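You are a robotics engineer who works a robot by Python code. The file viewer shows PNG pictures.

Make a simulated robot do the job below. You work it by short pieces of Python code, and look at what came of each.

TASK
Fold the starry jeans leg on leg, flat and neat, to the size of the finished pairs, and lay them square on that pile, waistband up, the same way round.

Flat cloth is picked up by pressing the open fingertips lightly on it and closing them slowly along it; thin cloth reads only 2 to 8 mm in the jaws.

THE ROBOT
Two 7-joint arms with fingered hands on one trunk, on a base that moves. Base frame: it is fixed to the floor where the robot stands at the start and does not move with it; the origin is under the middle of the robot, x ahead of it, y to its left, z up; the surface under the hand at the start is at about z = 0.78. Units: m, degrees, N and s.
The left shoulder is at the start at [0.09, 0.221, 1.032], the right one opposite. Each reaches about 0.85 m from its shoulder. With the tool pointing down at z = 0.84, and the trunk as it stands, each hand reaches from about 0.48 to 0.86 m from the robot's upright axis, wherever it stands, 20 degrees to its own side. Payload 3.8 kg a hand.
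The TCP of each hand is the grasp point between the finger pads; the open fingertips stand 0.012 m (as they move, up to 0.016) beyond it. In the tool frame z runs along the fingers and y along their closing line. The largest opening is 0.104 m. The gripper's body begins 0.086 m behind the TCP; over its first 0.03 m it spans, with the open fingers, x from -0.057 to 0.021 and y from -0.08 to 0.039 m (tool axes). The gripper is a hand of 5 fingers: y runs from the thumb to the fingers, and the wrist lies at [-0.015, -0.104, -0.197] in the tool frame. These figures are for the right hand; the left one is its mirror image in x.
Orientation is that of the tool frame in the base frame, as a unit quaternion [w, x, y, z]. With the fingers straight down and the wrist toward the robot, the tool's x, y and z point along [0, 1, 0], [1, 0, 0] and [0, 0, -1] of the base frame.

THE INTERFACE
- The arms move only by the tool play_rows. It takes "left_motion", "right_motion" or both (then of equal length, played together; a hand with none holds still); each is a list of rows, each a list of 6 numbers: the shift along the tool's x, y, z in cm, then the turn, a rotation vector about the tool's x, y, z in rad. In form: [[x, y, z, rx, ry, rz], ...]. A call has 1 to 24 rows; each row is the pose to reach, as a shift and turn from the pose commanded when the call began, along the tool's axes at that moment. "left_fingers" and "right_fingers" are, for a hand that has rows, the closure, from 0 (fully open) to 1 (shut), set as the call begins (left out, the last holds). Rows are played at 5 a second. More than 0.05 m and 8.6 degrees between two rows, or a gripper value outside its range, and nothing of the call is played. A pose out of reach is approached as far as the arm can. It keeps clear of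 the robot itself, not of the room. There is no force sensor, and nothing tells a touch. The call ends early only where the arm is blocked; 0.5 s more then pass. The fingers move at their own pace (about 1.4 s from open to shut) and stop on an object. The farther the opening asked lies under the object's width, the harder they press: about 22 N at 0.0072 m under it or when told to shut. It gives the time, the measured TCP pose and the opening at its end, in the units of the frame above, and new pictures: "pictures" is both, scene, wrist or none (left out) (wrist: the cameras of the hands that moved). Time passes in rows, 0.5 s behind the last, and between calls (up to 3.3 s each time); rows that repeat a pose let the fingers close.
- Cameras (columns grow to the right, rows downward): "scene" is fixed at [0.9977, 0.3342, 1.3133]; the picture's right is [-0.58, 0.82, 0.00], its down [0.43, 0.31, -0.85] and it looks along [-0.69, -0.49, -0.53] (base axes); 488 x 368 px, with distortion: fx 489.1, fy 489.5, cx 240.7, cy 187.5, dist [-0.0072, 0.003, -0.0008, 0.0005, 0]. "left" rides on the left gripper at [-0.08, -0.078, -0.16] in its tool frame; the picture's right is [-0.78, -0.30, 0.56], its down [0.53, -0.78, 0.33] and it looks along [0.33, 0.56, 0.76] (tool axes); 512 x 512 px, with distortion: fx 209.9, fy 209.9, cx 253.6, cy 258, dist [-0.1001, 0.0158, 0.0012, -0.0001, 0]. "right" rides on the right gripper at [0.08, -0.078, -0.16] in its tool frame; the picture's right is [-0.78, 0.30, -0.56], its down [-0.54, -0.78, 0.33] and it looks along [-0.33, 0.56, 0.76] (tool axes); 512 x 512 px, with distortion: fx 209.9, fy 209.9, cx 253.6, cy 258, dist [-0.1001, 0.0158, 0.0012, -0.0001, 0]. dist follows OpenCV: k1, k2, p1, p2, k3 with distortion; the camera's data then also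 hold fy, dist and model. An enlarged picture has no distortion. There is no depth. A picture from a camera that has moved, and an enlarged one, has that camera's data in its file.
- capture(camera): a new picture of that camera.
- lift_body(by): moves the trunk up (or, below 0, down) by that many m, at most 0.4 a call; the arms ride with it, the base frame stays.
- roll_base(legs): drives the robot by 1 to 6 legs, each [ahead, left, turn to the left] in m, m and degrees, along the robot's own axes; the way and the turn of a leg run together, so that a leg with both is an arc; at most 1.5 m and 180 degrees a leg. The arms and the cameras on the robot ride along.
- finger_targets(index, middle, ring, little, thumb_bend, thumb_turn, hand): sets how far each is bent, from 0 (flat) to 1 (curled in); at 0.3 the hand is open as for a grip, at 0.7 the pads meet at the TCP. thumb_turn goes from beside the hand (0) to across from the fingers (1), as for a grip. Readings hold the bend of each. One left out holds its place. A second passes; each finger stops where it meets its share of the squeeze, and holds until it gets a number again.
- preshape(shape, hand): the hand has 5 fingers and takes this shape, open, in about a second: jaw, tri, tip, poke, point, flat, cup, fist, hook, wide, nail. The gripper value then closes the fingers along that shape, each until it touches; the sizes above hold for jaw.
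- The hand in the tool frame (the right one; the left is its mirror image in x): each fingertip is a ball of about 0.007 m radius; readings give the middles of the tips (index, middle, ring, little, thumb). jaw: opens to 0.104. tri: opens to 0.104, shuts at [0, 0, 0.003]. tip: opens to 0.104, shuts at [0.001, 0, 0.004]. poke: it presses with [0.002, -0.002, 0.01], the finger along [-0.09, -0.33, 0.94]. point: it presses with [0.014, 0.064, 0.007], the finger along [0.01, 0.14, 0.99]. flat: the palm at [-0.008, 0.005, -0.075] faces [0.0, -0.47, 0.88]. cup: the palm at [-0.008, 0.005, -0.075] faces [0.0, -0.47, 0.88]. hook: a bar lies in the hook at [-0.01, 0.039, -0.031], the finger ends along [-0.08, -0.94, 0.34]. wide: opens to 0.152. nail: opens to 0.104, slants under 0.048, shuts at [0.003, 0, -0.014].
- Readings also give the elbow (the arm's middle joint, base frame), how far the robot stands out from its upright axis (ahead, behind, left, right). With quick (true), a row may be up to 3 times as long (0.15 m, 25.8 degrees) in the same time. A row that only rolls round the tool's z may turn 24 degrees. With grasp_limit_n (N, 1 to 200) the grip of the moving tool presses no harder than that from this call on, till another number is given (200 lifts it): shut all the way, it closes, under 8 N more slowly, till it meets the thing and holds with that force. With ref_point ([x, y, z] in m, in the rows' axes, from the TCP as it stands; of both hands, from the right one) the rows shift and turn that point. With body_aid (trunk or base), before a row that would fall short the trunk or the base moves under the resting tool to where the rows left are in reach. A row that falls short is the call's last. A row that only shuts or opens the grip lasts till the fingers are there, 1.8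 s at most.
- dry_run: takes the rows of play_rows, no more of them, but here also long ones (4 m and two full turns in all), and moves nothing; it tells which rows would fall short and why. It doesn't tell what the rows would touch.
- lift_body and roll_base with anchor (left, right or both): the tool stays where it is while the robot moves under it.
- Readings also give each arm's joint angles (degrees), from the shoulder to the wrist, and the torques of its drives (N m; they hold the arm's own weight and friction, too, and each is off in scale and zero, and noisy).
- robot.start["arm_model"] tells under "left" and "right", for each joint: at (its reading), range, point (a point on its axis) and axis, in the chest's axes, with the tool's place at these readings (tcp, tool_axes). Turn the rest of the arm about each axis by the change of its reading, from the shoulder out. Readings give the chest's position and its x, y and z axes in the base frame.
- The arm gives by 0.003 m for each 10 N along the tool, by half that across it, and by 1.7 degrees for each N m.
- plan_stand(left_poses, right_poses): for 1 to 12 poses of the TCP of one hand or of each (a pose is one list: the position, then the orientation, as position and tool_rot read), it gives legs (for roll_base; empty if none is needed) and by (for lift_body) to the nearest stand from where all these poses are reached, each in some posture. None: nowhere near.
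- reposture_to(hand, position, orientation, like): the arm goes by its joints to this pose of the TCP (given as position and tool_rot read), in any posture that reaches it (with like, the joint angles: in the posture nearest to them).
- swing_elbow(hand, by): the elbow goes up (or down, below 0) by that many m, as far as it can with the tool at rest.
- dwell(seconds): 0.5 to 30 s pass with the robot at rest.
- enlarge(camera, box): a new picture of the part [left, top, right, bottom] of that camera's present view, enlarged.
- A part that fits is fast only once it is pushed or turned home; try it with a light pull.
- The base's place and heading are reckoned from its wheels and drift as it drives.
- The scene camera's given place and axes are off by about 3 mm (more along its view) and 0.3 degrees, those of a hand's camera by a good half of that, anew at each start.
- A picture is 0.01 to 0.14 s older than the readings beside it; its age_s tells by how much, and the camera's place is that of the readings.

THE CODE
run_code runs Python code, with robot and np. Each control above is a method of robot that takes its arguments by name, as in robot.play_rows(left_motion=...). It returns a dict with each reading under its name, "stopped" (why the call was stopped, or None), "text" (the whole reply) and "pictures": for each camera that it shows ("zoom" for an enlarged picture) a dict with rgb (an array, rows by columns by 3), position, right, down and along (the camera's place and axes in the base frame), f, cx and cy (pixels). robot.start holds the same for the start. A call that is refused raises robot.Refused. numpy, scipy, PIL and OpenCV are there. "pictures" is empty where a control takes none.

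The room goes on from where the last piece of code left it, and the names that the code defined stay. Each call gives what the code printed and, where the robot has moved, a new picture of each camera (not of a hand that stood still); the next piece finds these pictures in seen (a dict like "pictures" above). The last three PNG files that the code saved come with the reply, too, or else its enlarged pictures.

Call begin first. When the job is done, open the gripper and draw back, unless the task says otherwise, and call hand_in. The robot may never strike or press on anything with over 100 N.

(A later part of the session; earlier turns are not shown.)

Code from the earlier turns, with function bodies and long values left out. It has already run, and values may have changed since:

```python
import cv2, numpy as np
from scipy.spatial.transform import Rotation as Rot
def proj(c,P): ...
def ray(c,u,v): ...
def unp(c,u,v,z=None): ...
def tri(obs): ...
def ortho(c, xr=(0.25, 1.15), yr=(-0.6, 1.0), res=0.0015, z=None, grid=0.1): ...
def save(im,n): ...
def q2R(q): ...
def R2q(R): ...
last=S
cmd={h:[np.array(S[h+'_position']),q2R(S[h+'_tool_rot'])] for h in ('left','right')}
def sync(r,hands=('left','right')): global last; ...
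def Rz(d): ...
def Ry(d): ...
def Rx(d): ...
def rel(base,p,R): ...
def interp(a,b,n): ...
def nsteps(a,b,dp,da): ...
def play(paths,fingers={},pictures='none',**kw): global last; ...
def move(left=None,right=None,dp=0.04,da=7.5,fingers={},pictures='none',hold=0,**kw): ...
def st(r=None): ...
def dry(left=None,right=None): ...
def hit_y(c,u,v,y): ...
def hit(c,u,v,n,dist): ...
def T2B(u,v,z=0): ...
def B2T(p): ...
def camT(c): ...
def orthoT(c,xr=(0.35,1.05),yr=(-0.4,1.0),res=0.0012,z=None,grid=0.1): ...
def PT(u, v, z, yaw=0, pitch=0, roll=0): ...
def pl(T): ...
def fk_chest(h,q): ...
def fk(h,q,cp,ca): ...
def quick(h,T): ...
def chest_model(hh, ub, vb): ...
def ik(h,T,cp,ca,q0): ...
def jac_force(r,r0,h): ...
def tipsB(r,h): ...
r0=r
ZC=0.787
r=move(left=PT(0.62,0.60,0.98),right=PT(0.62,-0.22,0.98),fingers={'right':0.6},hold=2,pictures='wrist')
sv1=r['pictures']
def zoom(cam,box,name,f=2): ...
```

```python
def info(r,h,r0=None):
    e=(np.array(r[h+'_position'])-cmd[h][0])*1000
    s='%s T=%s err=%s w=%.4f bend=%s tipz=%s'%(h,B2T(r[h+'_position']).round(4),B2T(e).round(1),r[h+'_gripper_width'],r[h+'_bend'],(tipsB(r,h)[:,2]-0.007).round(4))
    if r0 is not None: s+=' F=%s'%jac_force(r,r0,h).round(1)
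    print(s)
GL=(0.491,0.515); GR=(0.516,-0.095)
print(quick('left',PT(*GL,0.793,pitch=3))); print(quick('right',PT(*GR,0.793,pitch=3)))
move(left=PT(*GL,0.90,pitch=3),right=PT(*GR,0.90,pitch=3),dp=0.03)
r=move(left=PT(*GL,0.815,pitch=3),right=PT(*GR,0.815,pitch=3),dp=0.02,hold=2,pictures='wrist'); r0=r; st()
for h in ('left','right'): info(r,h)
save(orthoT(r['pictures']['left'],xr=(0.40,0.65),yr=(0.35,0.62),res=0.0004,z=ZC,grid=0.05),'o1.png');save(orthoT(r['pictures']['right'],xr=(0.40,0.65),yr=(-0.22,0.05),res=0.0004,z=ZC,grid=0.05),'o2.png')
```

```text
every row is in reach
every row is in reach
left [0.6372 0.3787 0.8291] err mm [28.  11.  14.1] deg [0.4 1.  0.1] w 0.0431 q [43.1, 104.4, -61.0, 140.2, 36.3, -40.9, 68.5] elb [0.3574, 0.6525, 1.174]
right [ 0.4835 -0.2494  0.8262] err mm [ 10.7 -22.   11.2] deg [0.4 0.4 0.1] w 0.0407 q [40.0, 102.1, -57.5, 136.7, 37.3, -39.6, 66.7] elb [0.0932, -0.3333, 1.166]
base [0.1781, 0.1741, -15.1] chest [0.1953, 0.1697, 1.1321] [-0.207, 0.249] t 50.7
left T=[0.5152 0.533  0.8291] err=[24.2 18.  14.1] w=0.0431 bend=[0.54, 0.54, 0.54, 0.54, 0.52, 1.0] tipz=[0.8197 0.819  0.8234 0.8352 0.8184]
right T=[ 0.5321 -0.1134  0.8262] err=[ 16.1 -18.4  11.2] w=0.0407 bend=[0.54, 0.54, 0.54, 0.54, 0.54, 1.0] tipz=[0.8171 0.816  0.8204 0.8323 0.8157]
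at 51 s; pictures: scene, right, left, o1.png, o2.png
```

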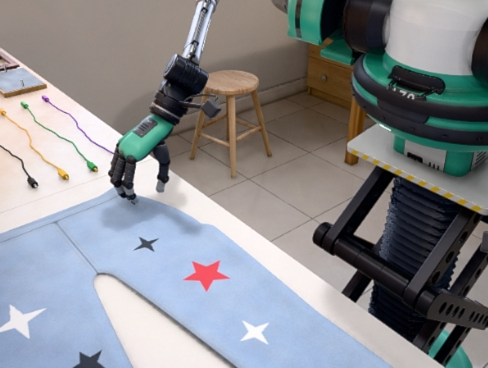

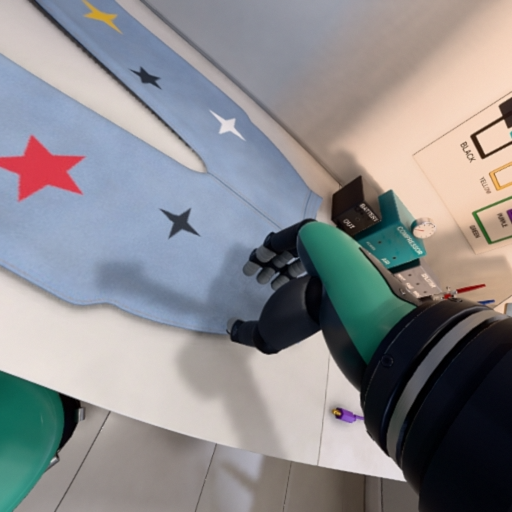

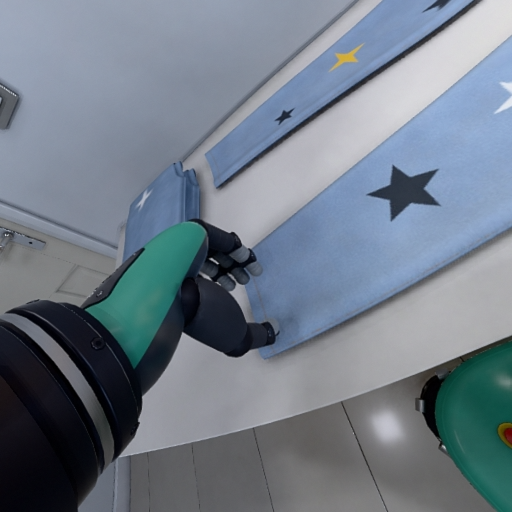

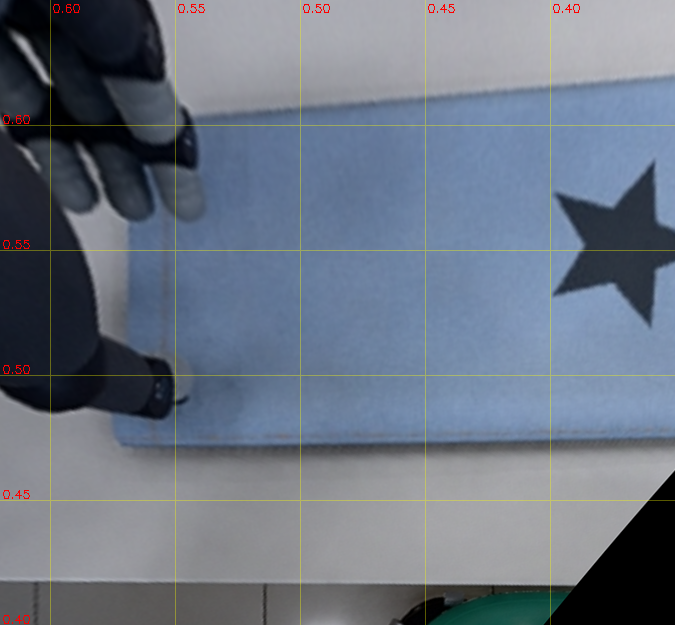

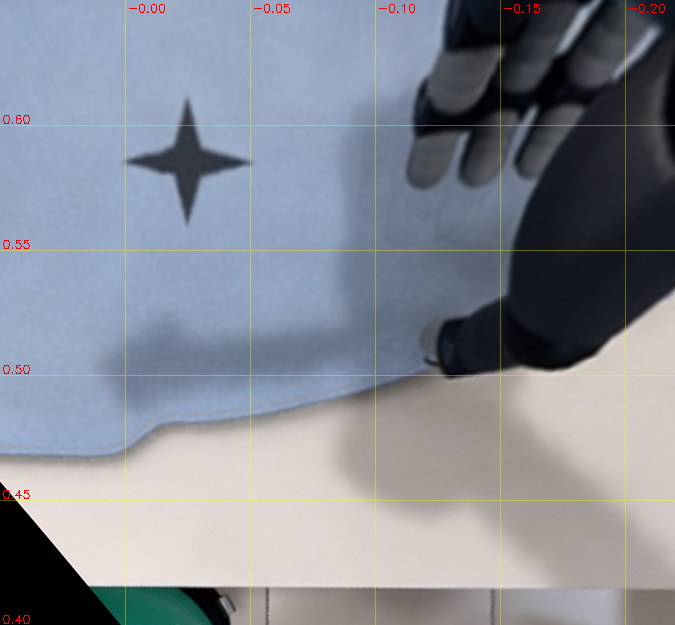

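```python
print(last['text']); print(last.keys())
```

```text
clock: 50.7
left_position: [0.6372, 0.3787, 0.8291]
left_tool_rot: [0.013, 0.794, 0.608, 0.011]
left_gripper_width: 0.0431
left_shape: jaw
left_bend: [0.54, 0.54, 0.54, 0.54, 0.52, 1.0]
left_fingertips: [[-0.0061, 0.0279, 0.0033], [0.0117, 0.0279, 0.0041], [0.0271, 0.0278, -0.0003], [0.0436, 0.0304, -0.012], [0.0, -0.0284, 0.0027]]
left_joint angles: [43.1, 104.4, -61.0, 140.2, 36.3, -40.9, 68.5]
left_joint torques: [5.64, 9.57, 5.12, 1.24, -0.49, 0.15, 0.03]
left_elbow: [0.3574, 0.6525, 1.174]
right_position: [0.4835, -0.2494, 0.8262]
right_tool_rot: [0.016, 0.794, 0.608, 0.015]
right_gripper_width: 0.0407
right_shape: jaw
right_bend: [0.54, 0.54, 0.54, 0.54, 0.54, 1.0]
right_fingertips: [[0.0064, 0.0273, 0.0033], [-0.0111, 0.0283, 0.0044], [-0.0278, 0.0284, -0.0001], [-0.0435, 0.0317, -0.0119], [-0.0002, -0.0287, 0.0022]]
right_joint angles: [40.0, 102.1, -57.5, 136.7, 37.3, -39.6, 66.7]
right_joint torques: [5.06, 7.77, 6.48, 0.15, -0.61, 0.18, -0.07]
right_elbow: [0.0932, -0.3333, 1.166]
left joints allow a turn about the tool's z of: [20.0, -110.0]
right joints allow a turn about the tool's z of: [120.0, -20.0]
trunk travel left (down, up): [-0.207, 0.249]
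robot x, y, heading: [0.1781, 0.1741, -15.1]
stands out: [0.468, 0.374, 0.582, 0.583]
chest position: [0.1953, 0.1697, 1.1321]
chest axes: [[0.9509, -0.2621, -0.1644], [0.2657, 0.9641, 0.0], [0.1585, -0.0437, 0.9864]]
dict_keys(['stopped', 'text', 'clock', 'left_position', 'left_tool_rot', 'left_gripper_width', 'left_shape', 'left_bend', 'left_fingertips', 'left_joint angles', 'left_joint torques', 'left_elbow', 'right_position', 'right_tool_rot', 'right_gripper_width', 'right_shape', 'right_bend', 'right_fingertips', 'right_joint angles', 'right_joint torques', 'right_elbow', "left joints allow a turn about the tool's z of", "right joints allow a turn about the tool's z of", 'trunk travel left (down, up)', 'robot x, y, heading', 'stands out', 'chest position', 'chest axes', 'pictures'])
at 51 s; pictures: none, as the robot has not moved
```

```python
r=move(left=cmd['left'],right=cmd['right'],hold=5); print(r['stopped']); st()
for h in ('left','right'): info(r,h)
print(r['text'][:300])
```

```text
None
left [0.6373 0.3787 0.8293] err mm [28.1 11.  14.3] deg [0.4 1.  0.1] w 0.0431 q [43.1, 104.4, -61.0, 140.2, 36.4, -40.9, 68.5] elb [0.3574, 0.6525, 1.174]
right [ 0.4836 -0.2495  0.826 ] err mm [ 10.8 -22.1  11. ] deg [0.3 0.5 0.1] w 0.0407 q [40.0, 102.1, -57.5, 136.7, 37.2, -39.7, 66.6] elb [0.0932, -0.3333, 1.166]
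base [0.1781, 0.1741, -15.1] chest [0.1953, 0.1696, 1.1321] [-0.207, 0.249] t 52.0
left T=[0.5152 0.533  0.8293] err=[24.2 18.  14.3] w=0.0431 bend=[0.54, 0.54, 0.54, 0.54, 0.52, 1.0] tipz=[0.8199 0.8192 0.8236 0.8354 0.8186]
right T=[ 0.5322 -0.1135  0.826 ] err=[ 16.2 -18.5  11. ] w=0.0407 bend=[0.54, 0.54, 0.54, 0.54, 0.54, 1.0] tipz=[0.8169 0.8158 0.8202 0.8321 0.8156]
clock: 52.0
left_position: [0.6373, 0.3787, 0.8293]
left_tool_rot: [0.013, 0.794, 0.608, 0.011]
left_gripper_width: 0.0431
left_shape: jaw
left_bend: [0.54, 0.54, 0.54, 0.54, 0.52, 1.0]
left_fingertips: [[-0.0061, 0.0279, 0.0033], [0.0117, 0.0279, 0.0041], [0.0271, 0.0278, -0.0003], [0.0436, 0.0304,
at 52 s; pictures: scene
```

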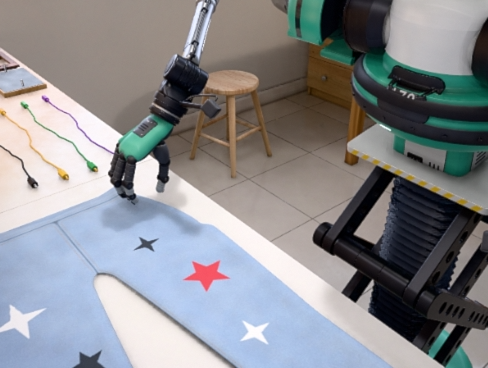

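```python
KNOWN=('clock','left_','right_','left joints','right joints','trunk travel','robot x','stands out','chest ')
def remarks(r): return [l for l in r['text'].split('\n') if not l.startswith(KNOWN)]
def play(paths,fingers={},pictures='none',**kw):
    global last
    n=len(list(paths.values())[0]); i=0
    while i<n:
        j=min(n,i+24); a={}
        for h,p in paths.items():
            a[h+'_motion']=[rel(cmd[h],*x) for x in p[i:j]]
            if i==0 and h in fingers: a[h+'_fingers']=fingers[h]
        r=robot.play_rows(pictures=pictures if j==n else 'none',**a,**kw); last=r
        rm=remarks(r)
        if rm: print('REMARK',rm)
        if r['stopped'] or any('short' in l for l in rm):
            print('STOPPED',r['stopped']); sync(r,paths.keys()); raise RuntimeError('stopped')
        for h,p in paths.items():
            cmd[h]=[np.array(p[j-1][0],float),p[j-1][1]]
            e=np.linalg.norm(np.array(r[h+'_position'])-cmd[h][0])
            if e>0.008: print('WARN',h,'off by',round(e,4))
        i=j
    return r
def drypath(paths):
    n=len(list(paths.values())[0]); idx=np.unique(np.linspace(0,n-1,min(n,24)).round().astype(int))
    r=robot.dry_run(**{h+'_motion':[rel(cmd[h],*p[i]) for i in idx] for h,p in paths.items()})
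    print([l for l in r['text'].split('\n') if 'fingertips' not in l])
sync(last)
drypath({'left':interp(cmd['left'],PT(*GL,0.812,pitch=3),3),'right':interp(cmd['right'],PT(*GR,0.812,pitch=3),3)})
r=move(left=PT(*GL,0.812,pitch=3),right=PT(*GR,0.812,pitch=3),dp=0.015,hold=2,pictures='wrist'); r0=r; st()
for h in ('left','right'): info(r,h)
```

```text
['every row is in reach']
left [0.6123 0.3678 0.8115] err mm [ 3.1  0.1 -0.5] deg [ 0.2  0.1 -0.1] w 0.0431 q [42.3, 104.1, -66.6, 144.0, 23.9, -41.9, 77.6] elb [0.3532, 0.6546, 1.1719]
right [ 0.4697 -0.2266  0.8105] err mm [-3.1  0.8 -1.5] deg [-0.1  0.1  0.1] w 0.0407 q [39.1, 100.9, -60.8, 140.2, 28.1, -42.4, 73.8] elb [0.093, -0.3334, 1.16]
base [0.1781, 0.1741, -15.1] chest [0.1953, 0.1696, 1.1321] [-0.207, 0.249] t 53.3
left T=[0.494  0.5159 0.8115] err=[ 3.   0.9 -0.5] w=0.0431 bend=[0.54, 0.54, 0.54, 0.54, 0.52, 1.0] tipz=[0.8026 0.8018 0.8062 0.8181 0.8004]
right T=[ 0.5128 -0.0951  0.8105] err=[-3.2 -0.1 -1.5] w=0.0407 bend=[0.54, 0.54, 0.54, 0.54, 0.54, 1.0] tipz=[0.8016 0.8006 0.8051 0.8171 0.7998]
at 53 s; pictures: scene, right, left
```

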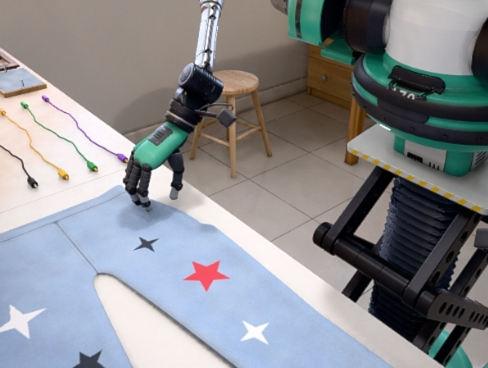

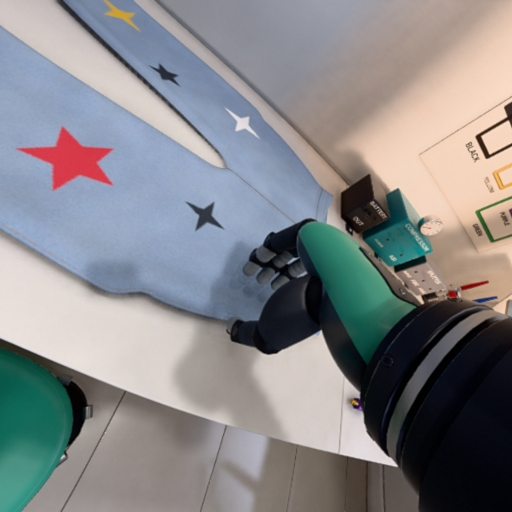

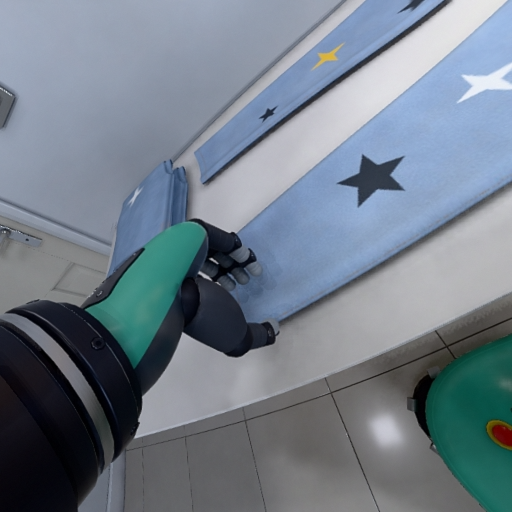

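```python
r=robot.lift_body(by=0.04,anchor='both'); print(remarks(r)); sync(r); st()
r=move(left=PT(*GL,0.806,pitch=3),right=PT(*GR,0.806,pitch=3),dp=0.015,hold=2); r0=r
for h in ('left','right'): info(r,h)
sync(r)
for z in (0.802,0.799,0.796,0.794):
    r=move(left=PT(*GL,z,pitch=3),right=PT(*GR,z,pitch=3),dp=0.015,hold=1)
    for h in ('left','right'): info(r,h,r0)
z1=zoom('left',[190,220,330,360],'z1.png'); z2=zoom('right',[180,220,320,360],'z2.png'); z3=zoom('scene',[100,150,220,240],'z3.png')
```

```text
['left hand out of reach, approached as far as the arm can: row 1']
left [0.6124 0.3679 0.8115] err mm [0. 0. 0.] deg [0. 0. 0.] w 0.0431 q [42.3, 104.2, -66.5, 144.0, 24.0, -41.9, 77.5] elb [0.3532, 0.6546, 1.1719]
right [ 0.4699 -0.2266  0.8106] err mm [0. 0. 0.] deg [0. 0. 0.] w 0.0407 q [39.2, 100.9, -60.8, 140.1, 28.1, -42.4, 73.7] elb [0.093, -0.3334, 1.16]
base [0.1781, 0.1741, -15.1] chest [0.1953, 0.1696, 1.1321] [-0.207, 0.249] t 53.7
left T=[0.4899 0.5162 0.8058] err=[-1.1  1.2 -0.2] w=0.0431 bend=[0.54, 0.54, 0.54, 0.54, 0.52, 1.0] tipz=[0.7972 0.7962 0.8005 0.8123 0.7945]
right T=[ 0.518  -0.0931  0.8056] err=[ 2.   1.9 -0.4] w=0.0407 bend=[0.54, 0.54, 0.54, 0.54, 0.54, 1.0] tipz=[0.7968 0.7957 0.8002 0.8121 0.7949]
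left T=[0.49   0.5139 0.8014] err=[-1.  -1.1 -0.6] w=0.0431 bend=[0.54, 0.54, 0.54, 0.54, 0.52, 1.0] tipz=[0.7925 0.7917 0.7961 0.8079 0.7903] F=[ 0.7  0.5 -1.9]
right T=[ 0.5152 -0.0964  0.8032] err=[-0.8 -1.4  1.2] w=0.0407 bend=[0.54, 0.54, 0.54, 0.54, 0.54, 1.0] tipz=[0.7944 0.7933 0.7978 0.8097 0.7925] F=[-1.7 -0.9  1.1]
left T=[0.491  0.5152 0.7992] err=[-0.   0.2  0.2] w=0.0431 bend=[0.54, 0.54, 0.54, 0.54, 0.52, 1.0] tipz=[0.7903 0.7895 0.7939 0.8057 0.7881] F=[ 1.   0.2 -1.7]
right T=[ 0.5151 -0.0965  0.8005] err=[-0.9 -1.5  1.5] w=0.0407 bend=[0.54, 0.54, 0.54, 0.54, 0.54, 1.0] tipz=[0.7917 0.7906 0.7951 0.807  0.7898] F=[ 0.6 -0.8 -1.1]
left T=[0.4924 0.5146 0.7958] err=[ 1.4 -0.4 -0.2] w=0.0431 bend=[0.54, 0.54, 0.54, 0.54, 0.52, 1.0] tipz=[0.7869 0.786  0.7904 0.8022 0.7847] F=[ 3.3 -1.4 -4.3]
right T=[ 0.5143 -0.0966  0.7969] err=[-1.7 -1.6  0.9] w=0.0407 bend=[0.54, 0.54, 0.54, 0.54, 0.54, 1.0] tipz=[0.7881 0.787  0.7915 0.8034 0.7862] F=[-1.1 -1.   1.1]
left T=[0.492  0.5151 0.7935] err=[ 1.   0.1 -0.5] w=0.0431 bend=[0.54, 0.54, 0.54, 0.54, 0.52, 1.0] tipz=[0.7846 0.7838 0.7882 0.8    0.7824] F=[ 0.8  0.3 -1.2]
right T=[ 0.5161 -0.0966  0.7947] err=[ 0.1 -1.6  0.7] w=0.0407 bend=[0.54, 0.54, 0.54, 0.54, 0.54, 1.0] tipz=[0.7859 0.7848 0.7893 0.8012 0.784 ] F=[ 0.  -0.7 -0.5]
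at 57 s; pictures: scene, right, left, z1.png, z2.png, z3.png
```

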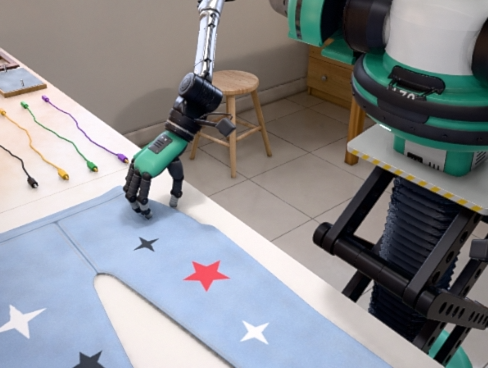

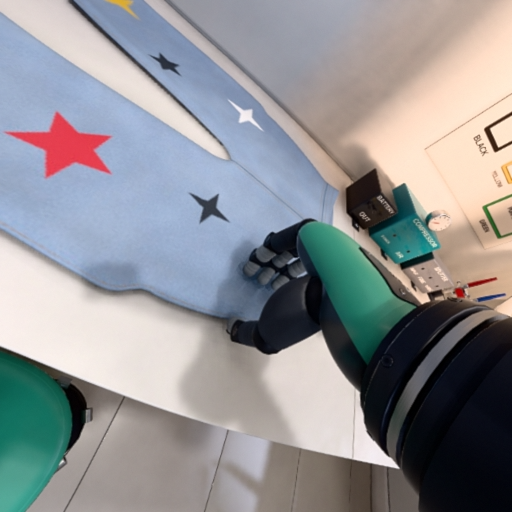

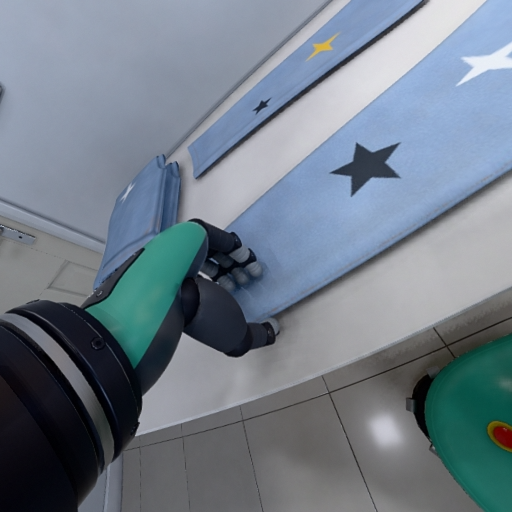

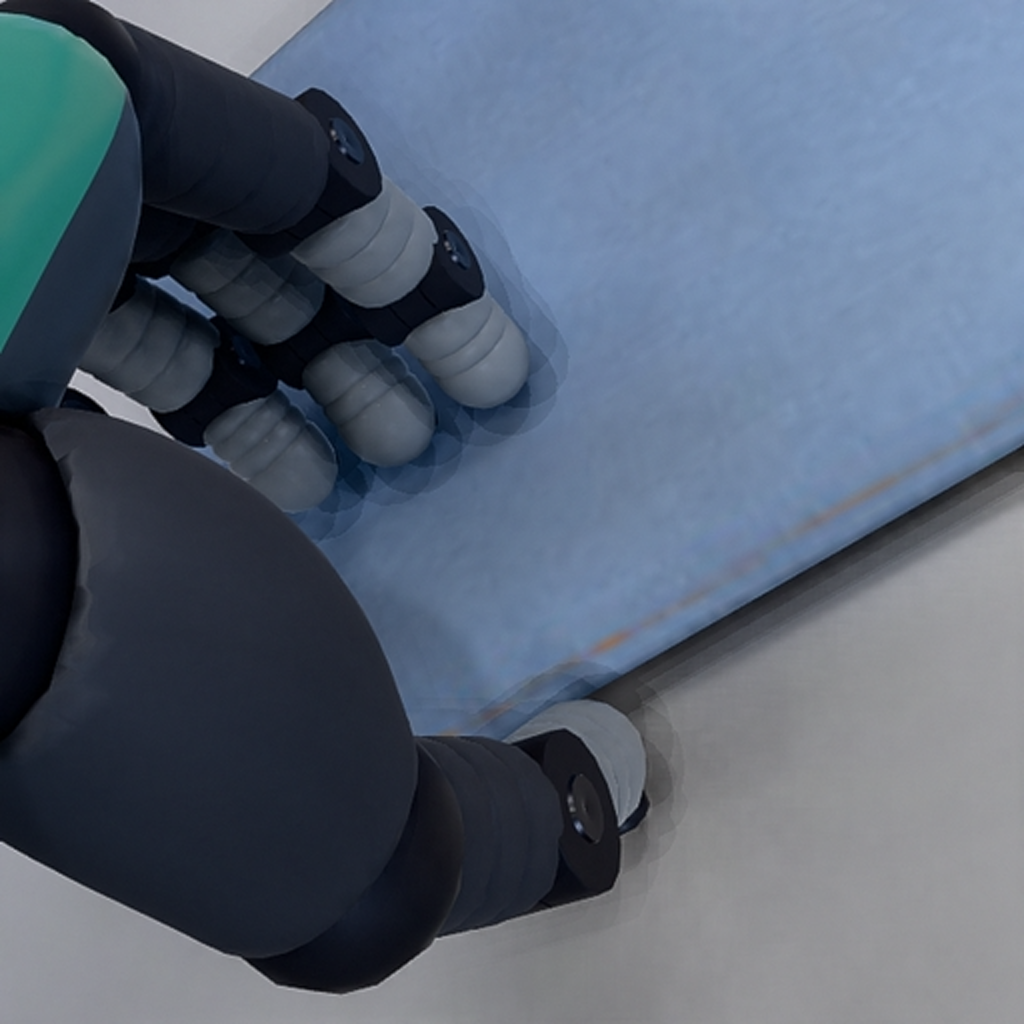

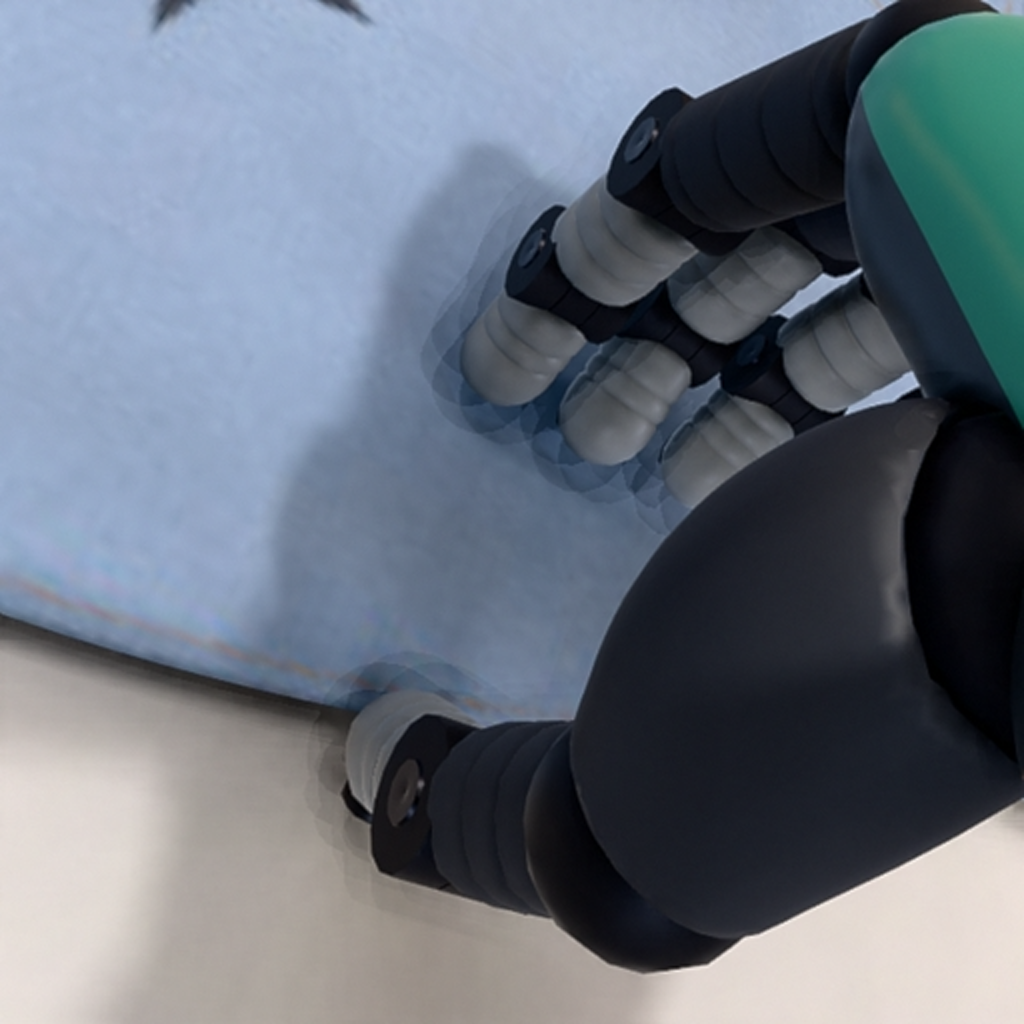

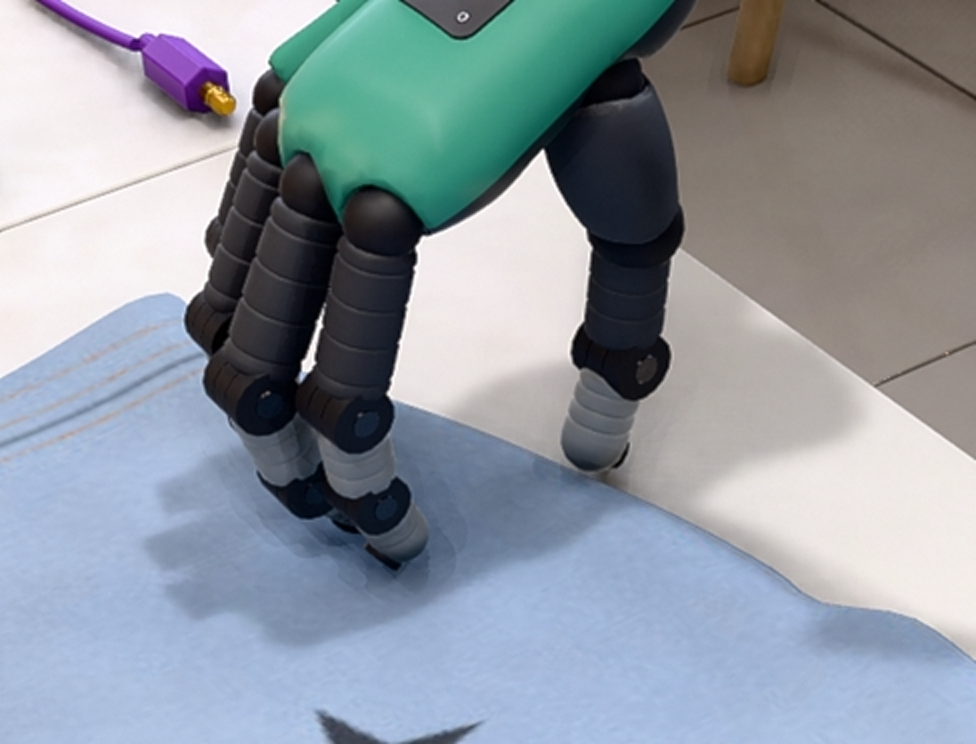

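```python
_play=play
def play(paths,fingers={},pictures='none',**kw):
    global last
    n=len(list(paths.values())[0]); i=0
    while i<n:
        j=min(n,i+24); a={}
        for h,p in paths.items():
            a[h+'_motion']=[rel(cmd[h],*x) for x in p[i:j]]
            if i==0 and h in fingers: a[h+'_fingers']=fingers[h]
        r=robot.play_rows(pictures=pictures if j==n else 'none',**a,**kw); last=r
        rm=remarks(r)
        if rm: print('REMARK',rm)
        if r['stopped'] or any(('short' in l or 'reach' in l) for l in rm):
            print('STOPPED',r['stopped']); sync(r,paths.keys()); raise RuntimeError('stopped')
        for h,p in paths.items():
            cmd[h]=[np.array(p[j-1][0],float),p[j-1][1]]
            e=np.linalg.norm(np.array(r[h+'_position'])-cmd[h][0])
            if e>0.008: print('WARN',h,'off by',round(e,4))
        i=j
    return r
zl,zr=0.793,0.7922
r=move(left=PT(*GL,zl,pitch=3),right=PT(*GR,zr,pitch=3),hold=1)
for h in ('left','right'): info(r,h,r0)
for g in (0.65,0.7,0.75,0.8):
    du=(g-0.6)*0.052
    r=move(left=PT(GL[0]+du,GL[1],zl,pitch=3),right=PT(GR[0]+du,GR[1],zr,pitch=3),fingers={'left':g,'right':g},hold=1)
    for h in ('left','right'): info(r,h,r0)
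z1=zoom('left',[190,220,330,360],'z1.png'); z2=zoom('right',[180,220,320,360],'z2.png'); z3=zoom('scene',[100,150,220,240],'z3.png')
```

```text
left T=[0.4914 0.5139 0.793 ] err=[ 0.4 -1.1  0. ] w=0.0430 bend=[0.54, 0.54, 0.54, 0.54, 0.52, 1.0] tipz=[0.7841 0.7832 0.7876 0.7994 0.7819] F=[ 3. -1. -4.]
right T=[ 0.5152 -0.0977  0.7932] err=[-0.8 -2.7  1. ] w=0.0411 bend=[0.54, 0.54, 0.54, 0.54, 0.54, 1.0] tipz=[0.7844 0.7833 0.7878 0.7997 0.7825] F=[-1.8 -1.2  3.1]
left T=[0.4928 0.5145 0.7932] err=[-0.8 -0.5  0.2] w=0.0282 bend=[0.66, 0.61, 0.6, 0.6, 0.63, 1.0] tipz=[0.7849 0.7848 0.7875 0.7989 0.7871] F=[ 0.1  0.4 -1. ]
right T=[ 0.516 -0.096  0.793] err=[-2.6 -1.   0.8] w=0.0292 bend=[0.65, 0.59, 0.61, 0.61, 0.62, 1.0] tipz=[0.7849 0.7845 0.7866 0.7996 0.7851] F=[-0.9 -1.4  1.4]
left T=[0.4962 0.5133 0.7942] err=[-0.  -1.7  1.2] w=0.0303 bend=[0.58, 0.58, 0.58, 0.58, 0.59, 1.0] tipz=[0.7843 0.7846 0.7878 0.8008 0.7833] F=[ 0.4  0.3 -1. ]
right T=[ 0.5219 -0.0969  0.7949] err=[ 0.7 -1.9  2.7] w=0.0289 bend=[0.58, 0.59, 0.58, 0.58, 0.6, 1.0] tipz=[0.7846 0.7864 0.7899 0.8007 0.7835] F=[ 1.4 -0.5  1.9]
left T=[0.4988 0.5136 0.792 ] err=[-0.  -1.4 -1. ] w=0.0207 bend=[0.67, 0.64, 0.64, 0.64, 0.82, 1.0] tipz=[0.783  0.7829 0.7849 0.7981 0.7861] F=[ 2.8 -0.8 -4.5]
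right T=[ 0.5225 -0.0973  0.7932] err=[-1.3 -2.3  1. ] w=0.0239 bend=[0.65, 0.61, 0.63, 0.63, 0.64, 1.0] tipz=[0.784  0.7842 0.7873 0.7993 0.7853] F=[ 0.6 -0.8 -1.1]
left T=[0.5025 0.5132 0.7944] err=[ 1.1 -1.8  1.4] w=0.0204 bend=[0.62, 0.62, 0.62, 0.62, 0.62, 1.0] tipz=[0.7844 0.7846 0.7882 0.8002 0.7839] F=[ 1.7 -0.1 -3.9]
right T=[ 0.5251 -0.0963  0.7933] err=[-1.3 -1.3  1.1] w=0.0210 bend=[0.65, 0.62, 0.65, 0.65, 0.64, 1.0] tipz=[0.7837 0.7843 0.7867 0.7992 0.7852] F=[-0.5 -0.5 -0.1]
at 62 s; pictures: scene, right, left, z1.png, z2.png, z3.png
```

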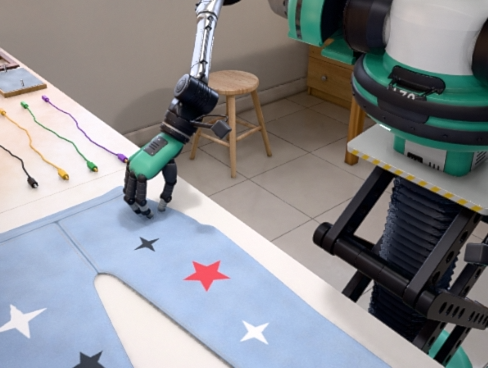

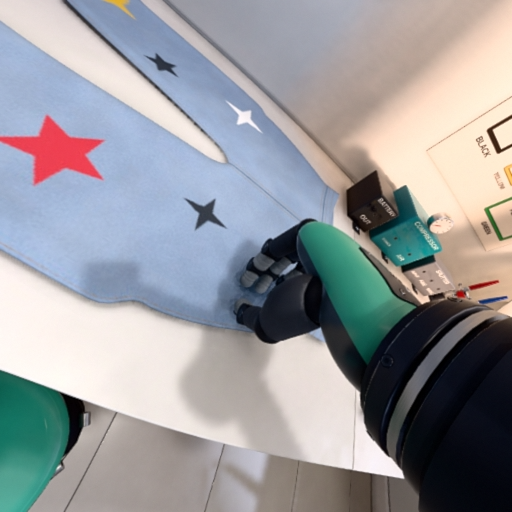

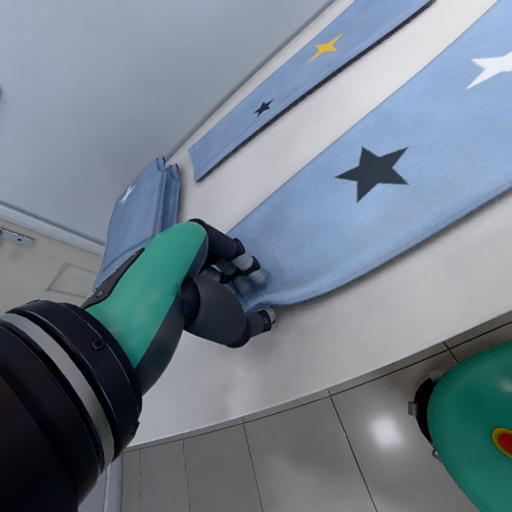

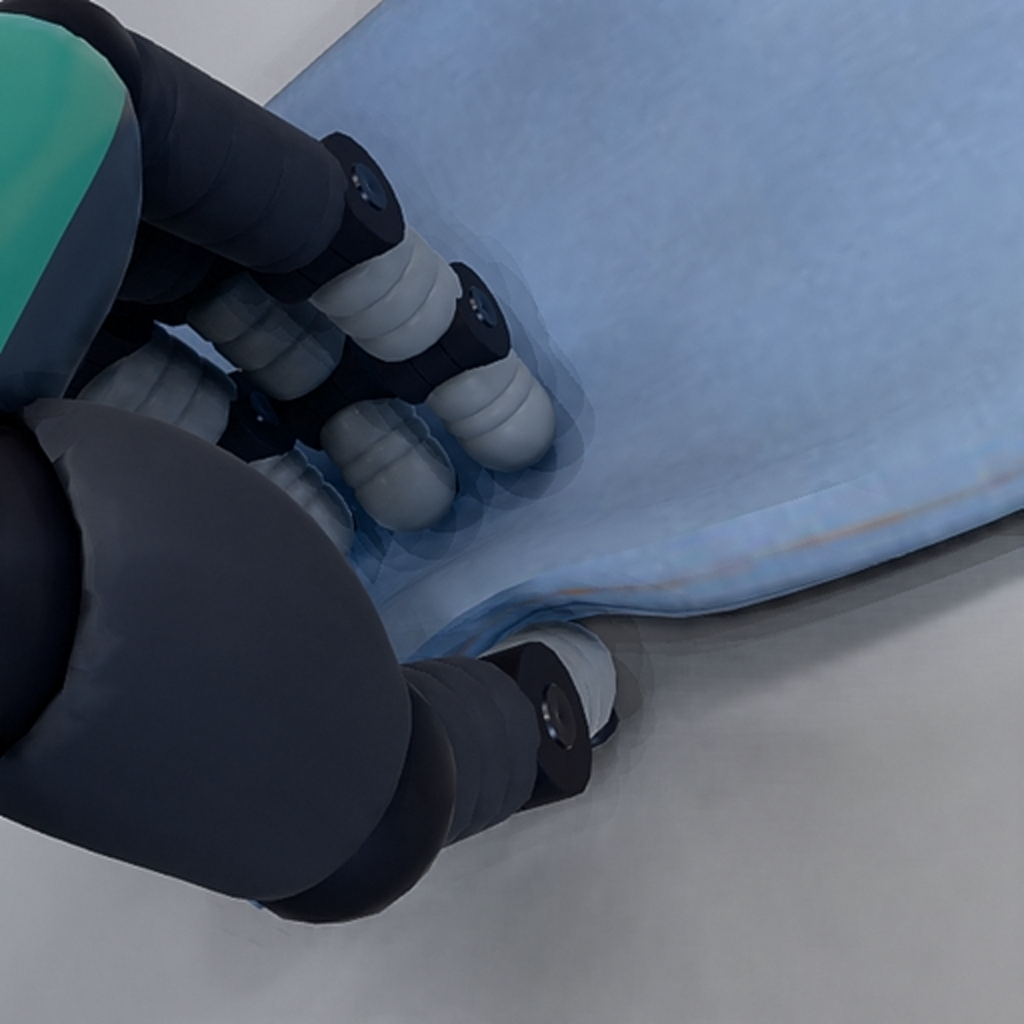

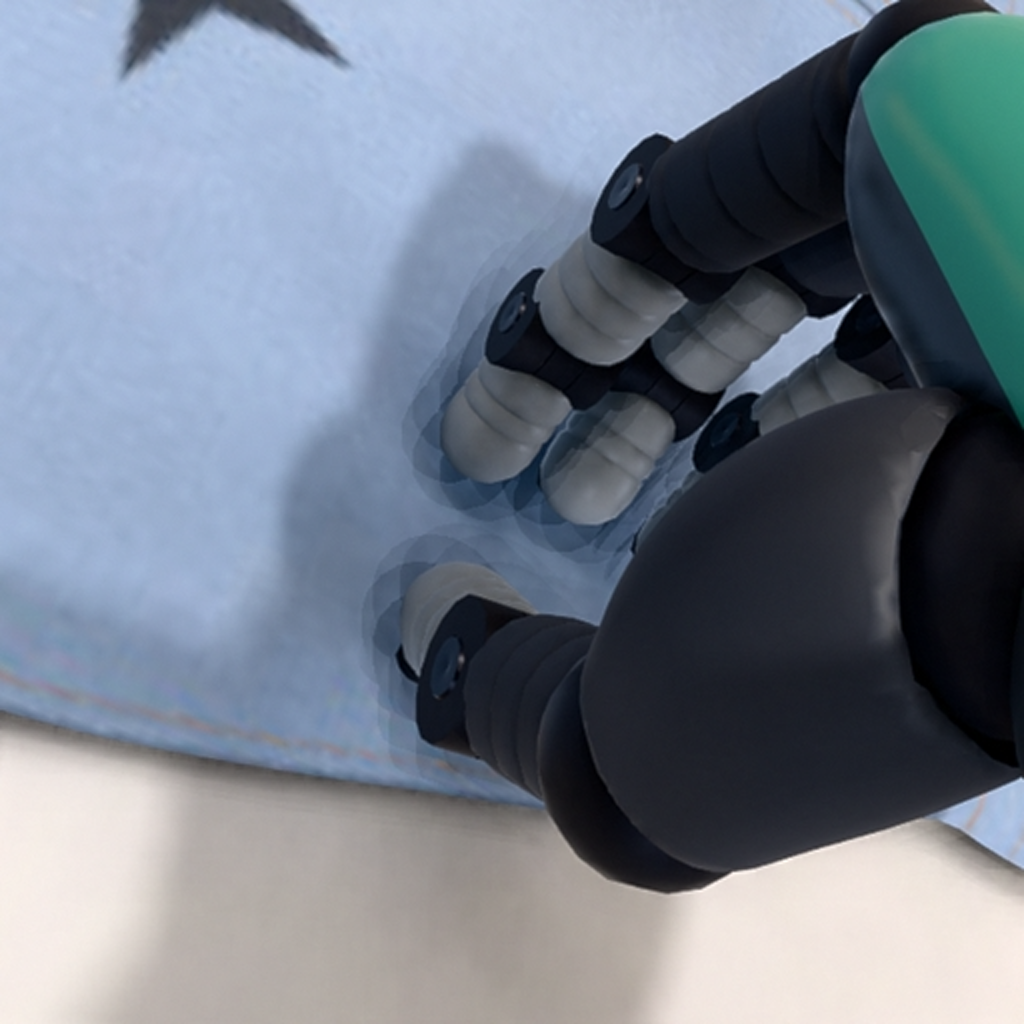

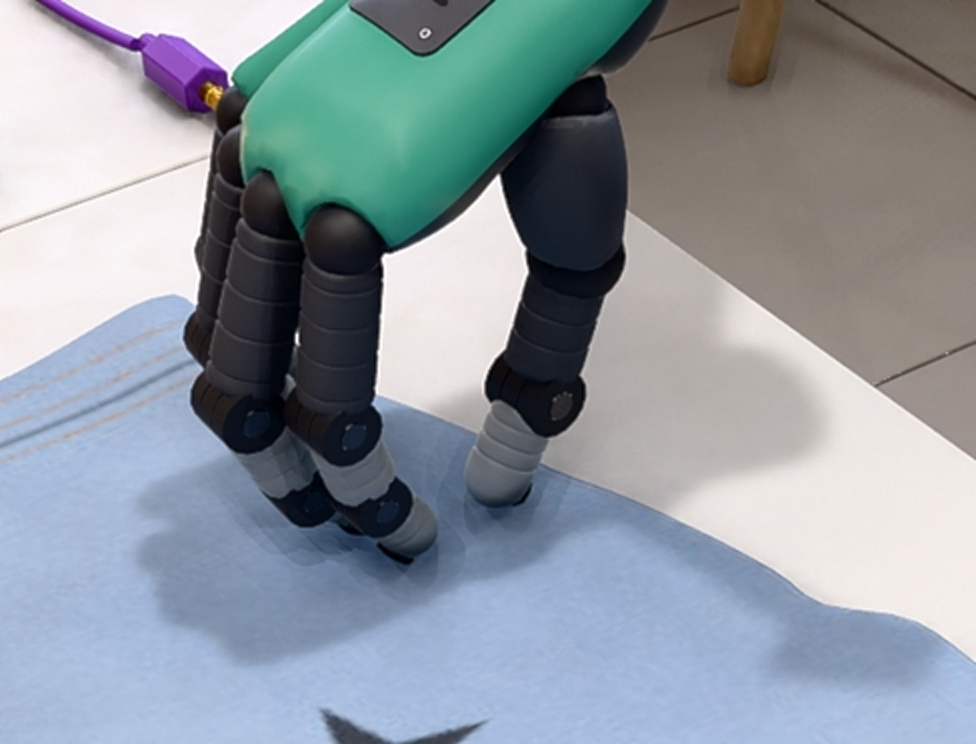

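```python
r=move(left=PT(GL[0]+0.0156,GL[1],zl,pitch=3),fingers={'left':0.9},hold=2); info(r,'left',r0)
r=move(left=PT(GL[0]+0.019,GL[1],zl,pitch=3),fingers={'left':1.0},hold=4); info(r,'left',r0)
move(right=PT(0.528,GR[1],0.815,pitch=3),dp=0.01)
r=move(right=PT(0.514,GR[1],0.812,pitch=6),fingers={'right':0.55},hold=3); r0=r
r=move(right=PT(0.514,GR[1],0.798,pitch=6),dp=0.007,hold=1); info(r,'right',r0)
r=move(right=PT(0.514,GR[1],0.7915,pitch=6),dp=0.003,hold=1); info(r,'right',r0)
z1=zoom('left',[190,220,330,360],'z1.png'); z2=zoom('right',[180,220,320,360],'z2.png'); z3=zoom('scene',[100,150,220,240],'z3.png')
```

```text
left T=[0.5074 0.5135 0.7952] err=[ 0.8 -1.5  2.2] w=0.0093 bend=[0.7, 0.68, 0.7, 0.7, 0.67, 1.0] tipz=[0.7858 0.7862 0.7887 0.8008 0.7871] F=[ 1.  -0.7 -2.8]
left T=[0.5102 0.5143 0.7942] err=[ 0.2 -0.7  1.2] w=0.0009 bend=[0.69, 0.71, 0.71, 0.71, 0.7, 1.0] tipz=[0.7832 0.7855 0.7867 0.7995 0.7851] F=[ 1.9 -1.  -4. ]
right T=[ 0.5141 -0.0966  0.801 ] err=[ 0.1 -1.6  3. ] w=0.0459 bend=[0.52, 0.52, 0.52, 0.52, 0.52, 1.0] tipz=[0.7932 0.7931 0.7973 0.8098 0.7885] F=[ 3.   0.5 -2.8]
right T=[ 0.5119 -0.0962  0.7958] err=[-2.1 -1.2  4.3] w=0.0463 bend=[0.52, 0.52, 0.52, 0.52, 0.51, 1.0] tipz=[0.788  0.7879 0.7921 0.8046 0.7833] F=[ 0.6 -0.4  3.7]
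at 68 s; pictures: scene, right, left, z1.png, z2.png, z3.png
```

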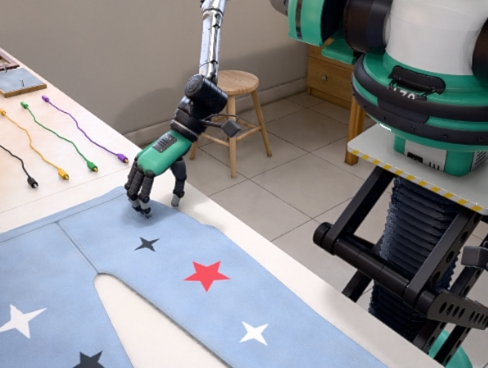

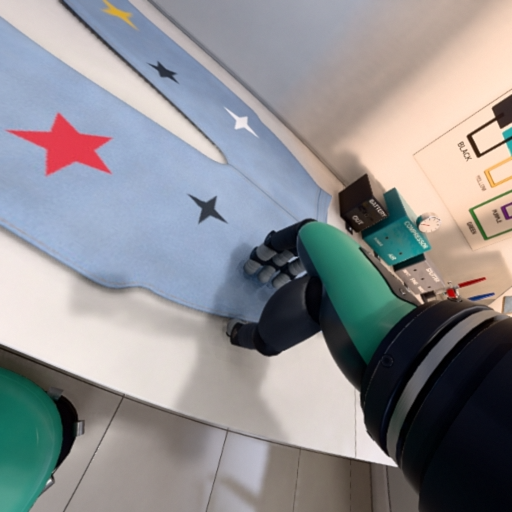

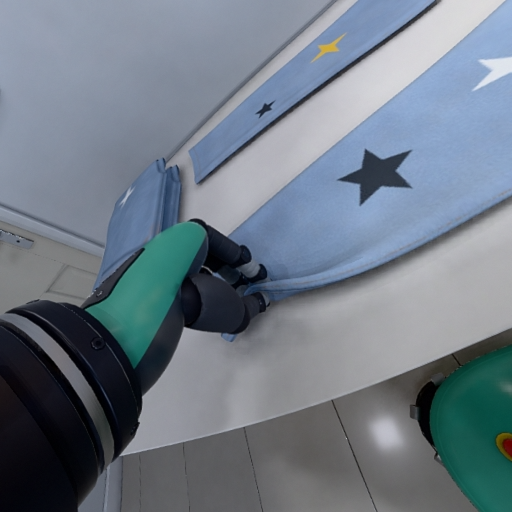

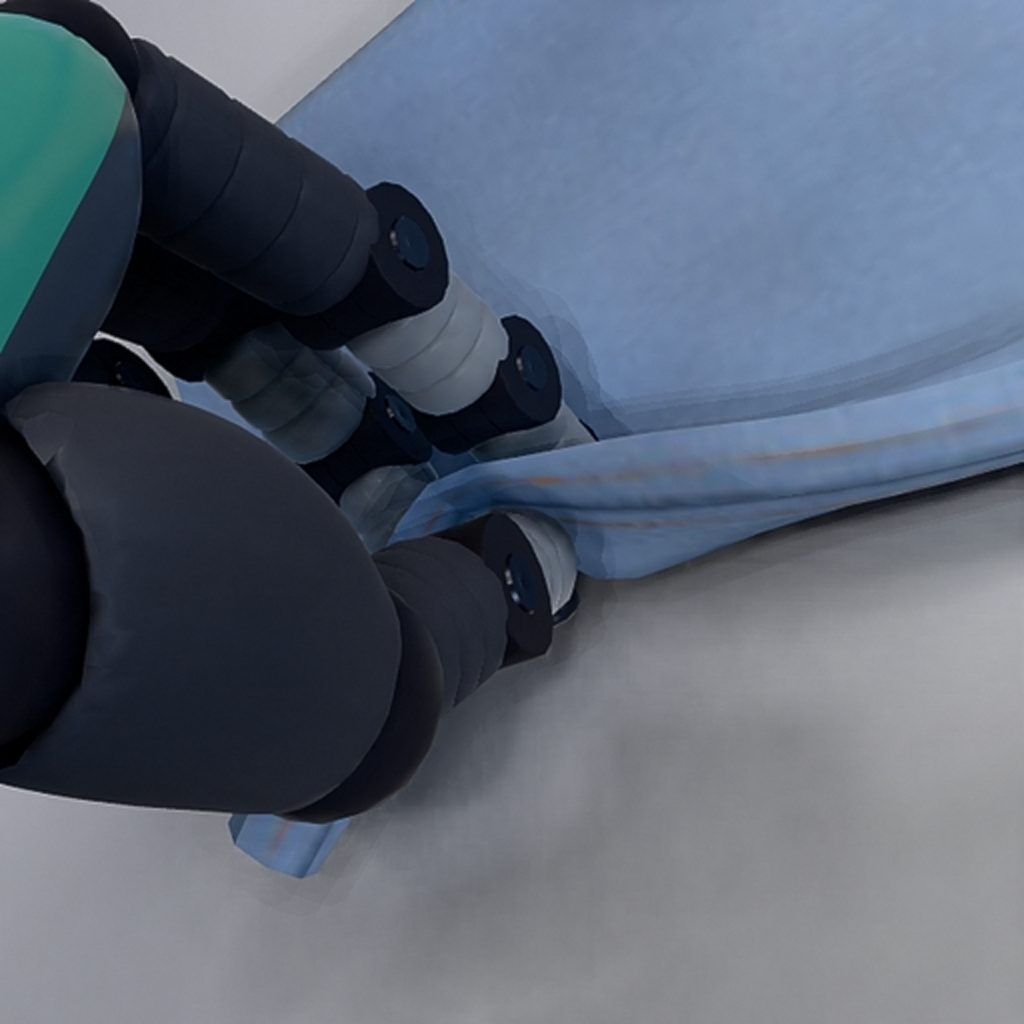

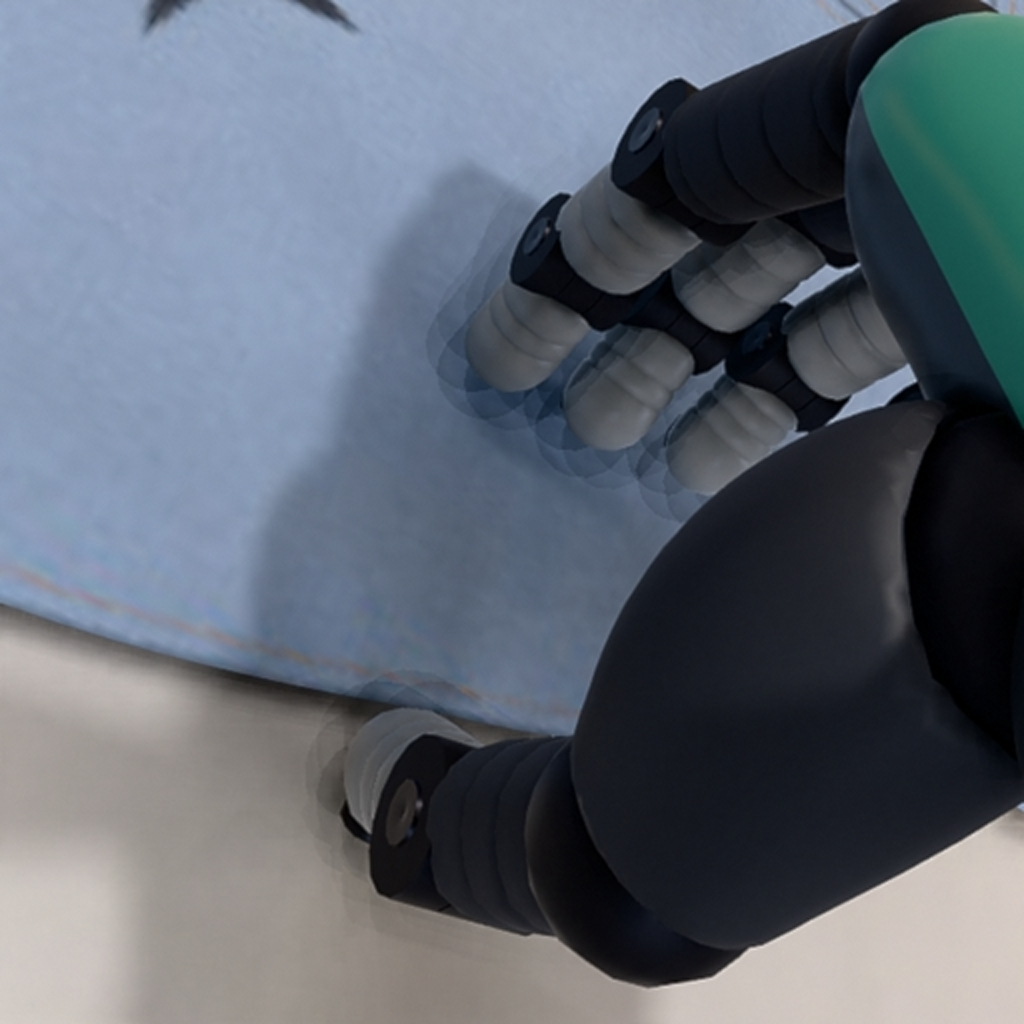

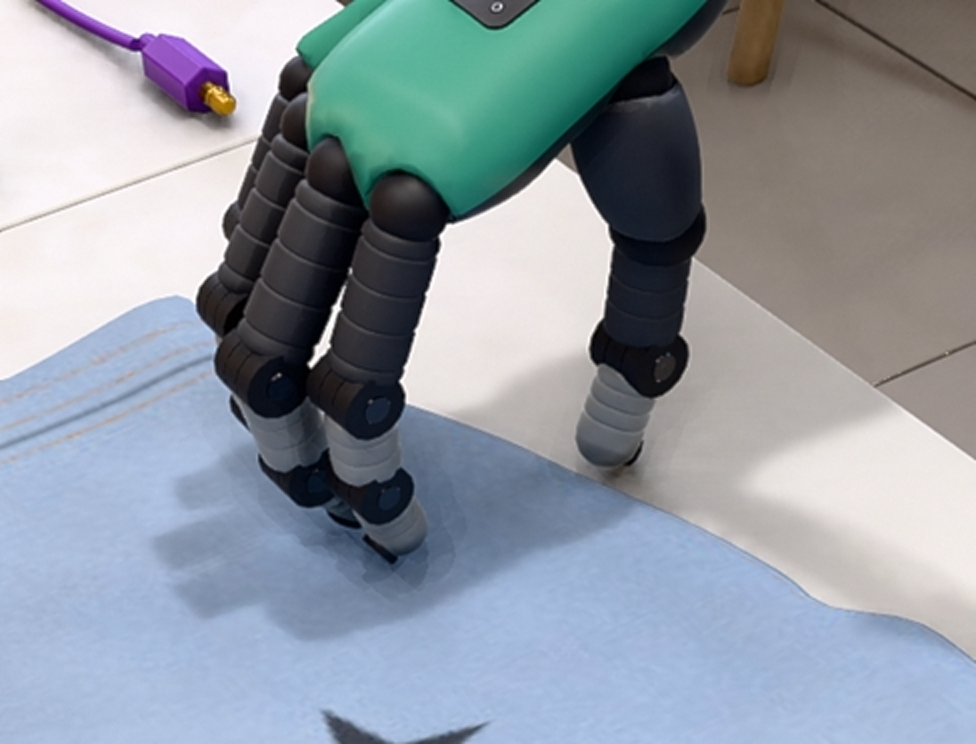

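```python
r=move(right=PT(0.518,GR[1],0.791,pitch=4),dp=0.002,hold=1); info(r,'right',r0)
r=move(right=PT(0.526,GR[1],0.791,pitch=4),dp=0.002,hold=1); info(r,'right',r0)
z2=zoom('right',[180,220,320,360],'z1.png')
r=move(right=PT(0.538,GR[1],0.791,pitch=4),dp=0.002,fingers={'right':1.0},grasp_limit_n=6,hold=6); info(r,'right',r0)
z2=zoom('right',[180,220,320,360],'z2.png'); z3=zoom('scene',[100,150,220,240],'z3.png')
```

```text
right T=[ 0.5157 -0.0975  0.7946] err=[-2.3 -2.5  3.6] w=0.0473 bend=[0.52, 0.52, 0.52, 0.52, 0.53, 1.0] tipz=[0.7856 0.7854 0.7895 0.8019 0.7814] F=[1.2 0.3 1.2]
right T=[ 0.5231 -0.0975  0.7942] err=[-2.9 -2.5  3.2] w=0.0457 bend=[0.52, 0.52, 0.52, 0.52, 0.53, 1.0] tipz=[0.7852 0.7848 0.7891 0.8015 0.7821] F=[-0.6 -0.2  2.2]
right T=[ 0.537  -0.0964  0.7943] err=[-1.  -1.4  3.3] w=0.0000 bend=[0.7, 0.71, 0.71, 0.72, 0.69, 1.0] tipz=[0.7838 0.7837 0.7869 0.7991 0.7813] F=[3.  1.3 0.8]
at 73 s; pictures: scene, right, z1.png, z2.png, z3.png
```

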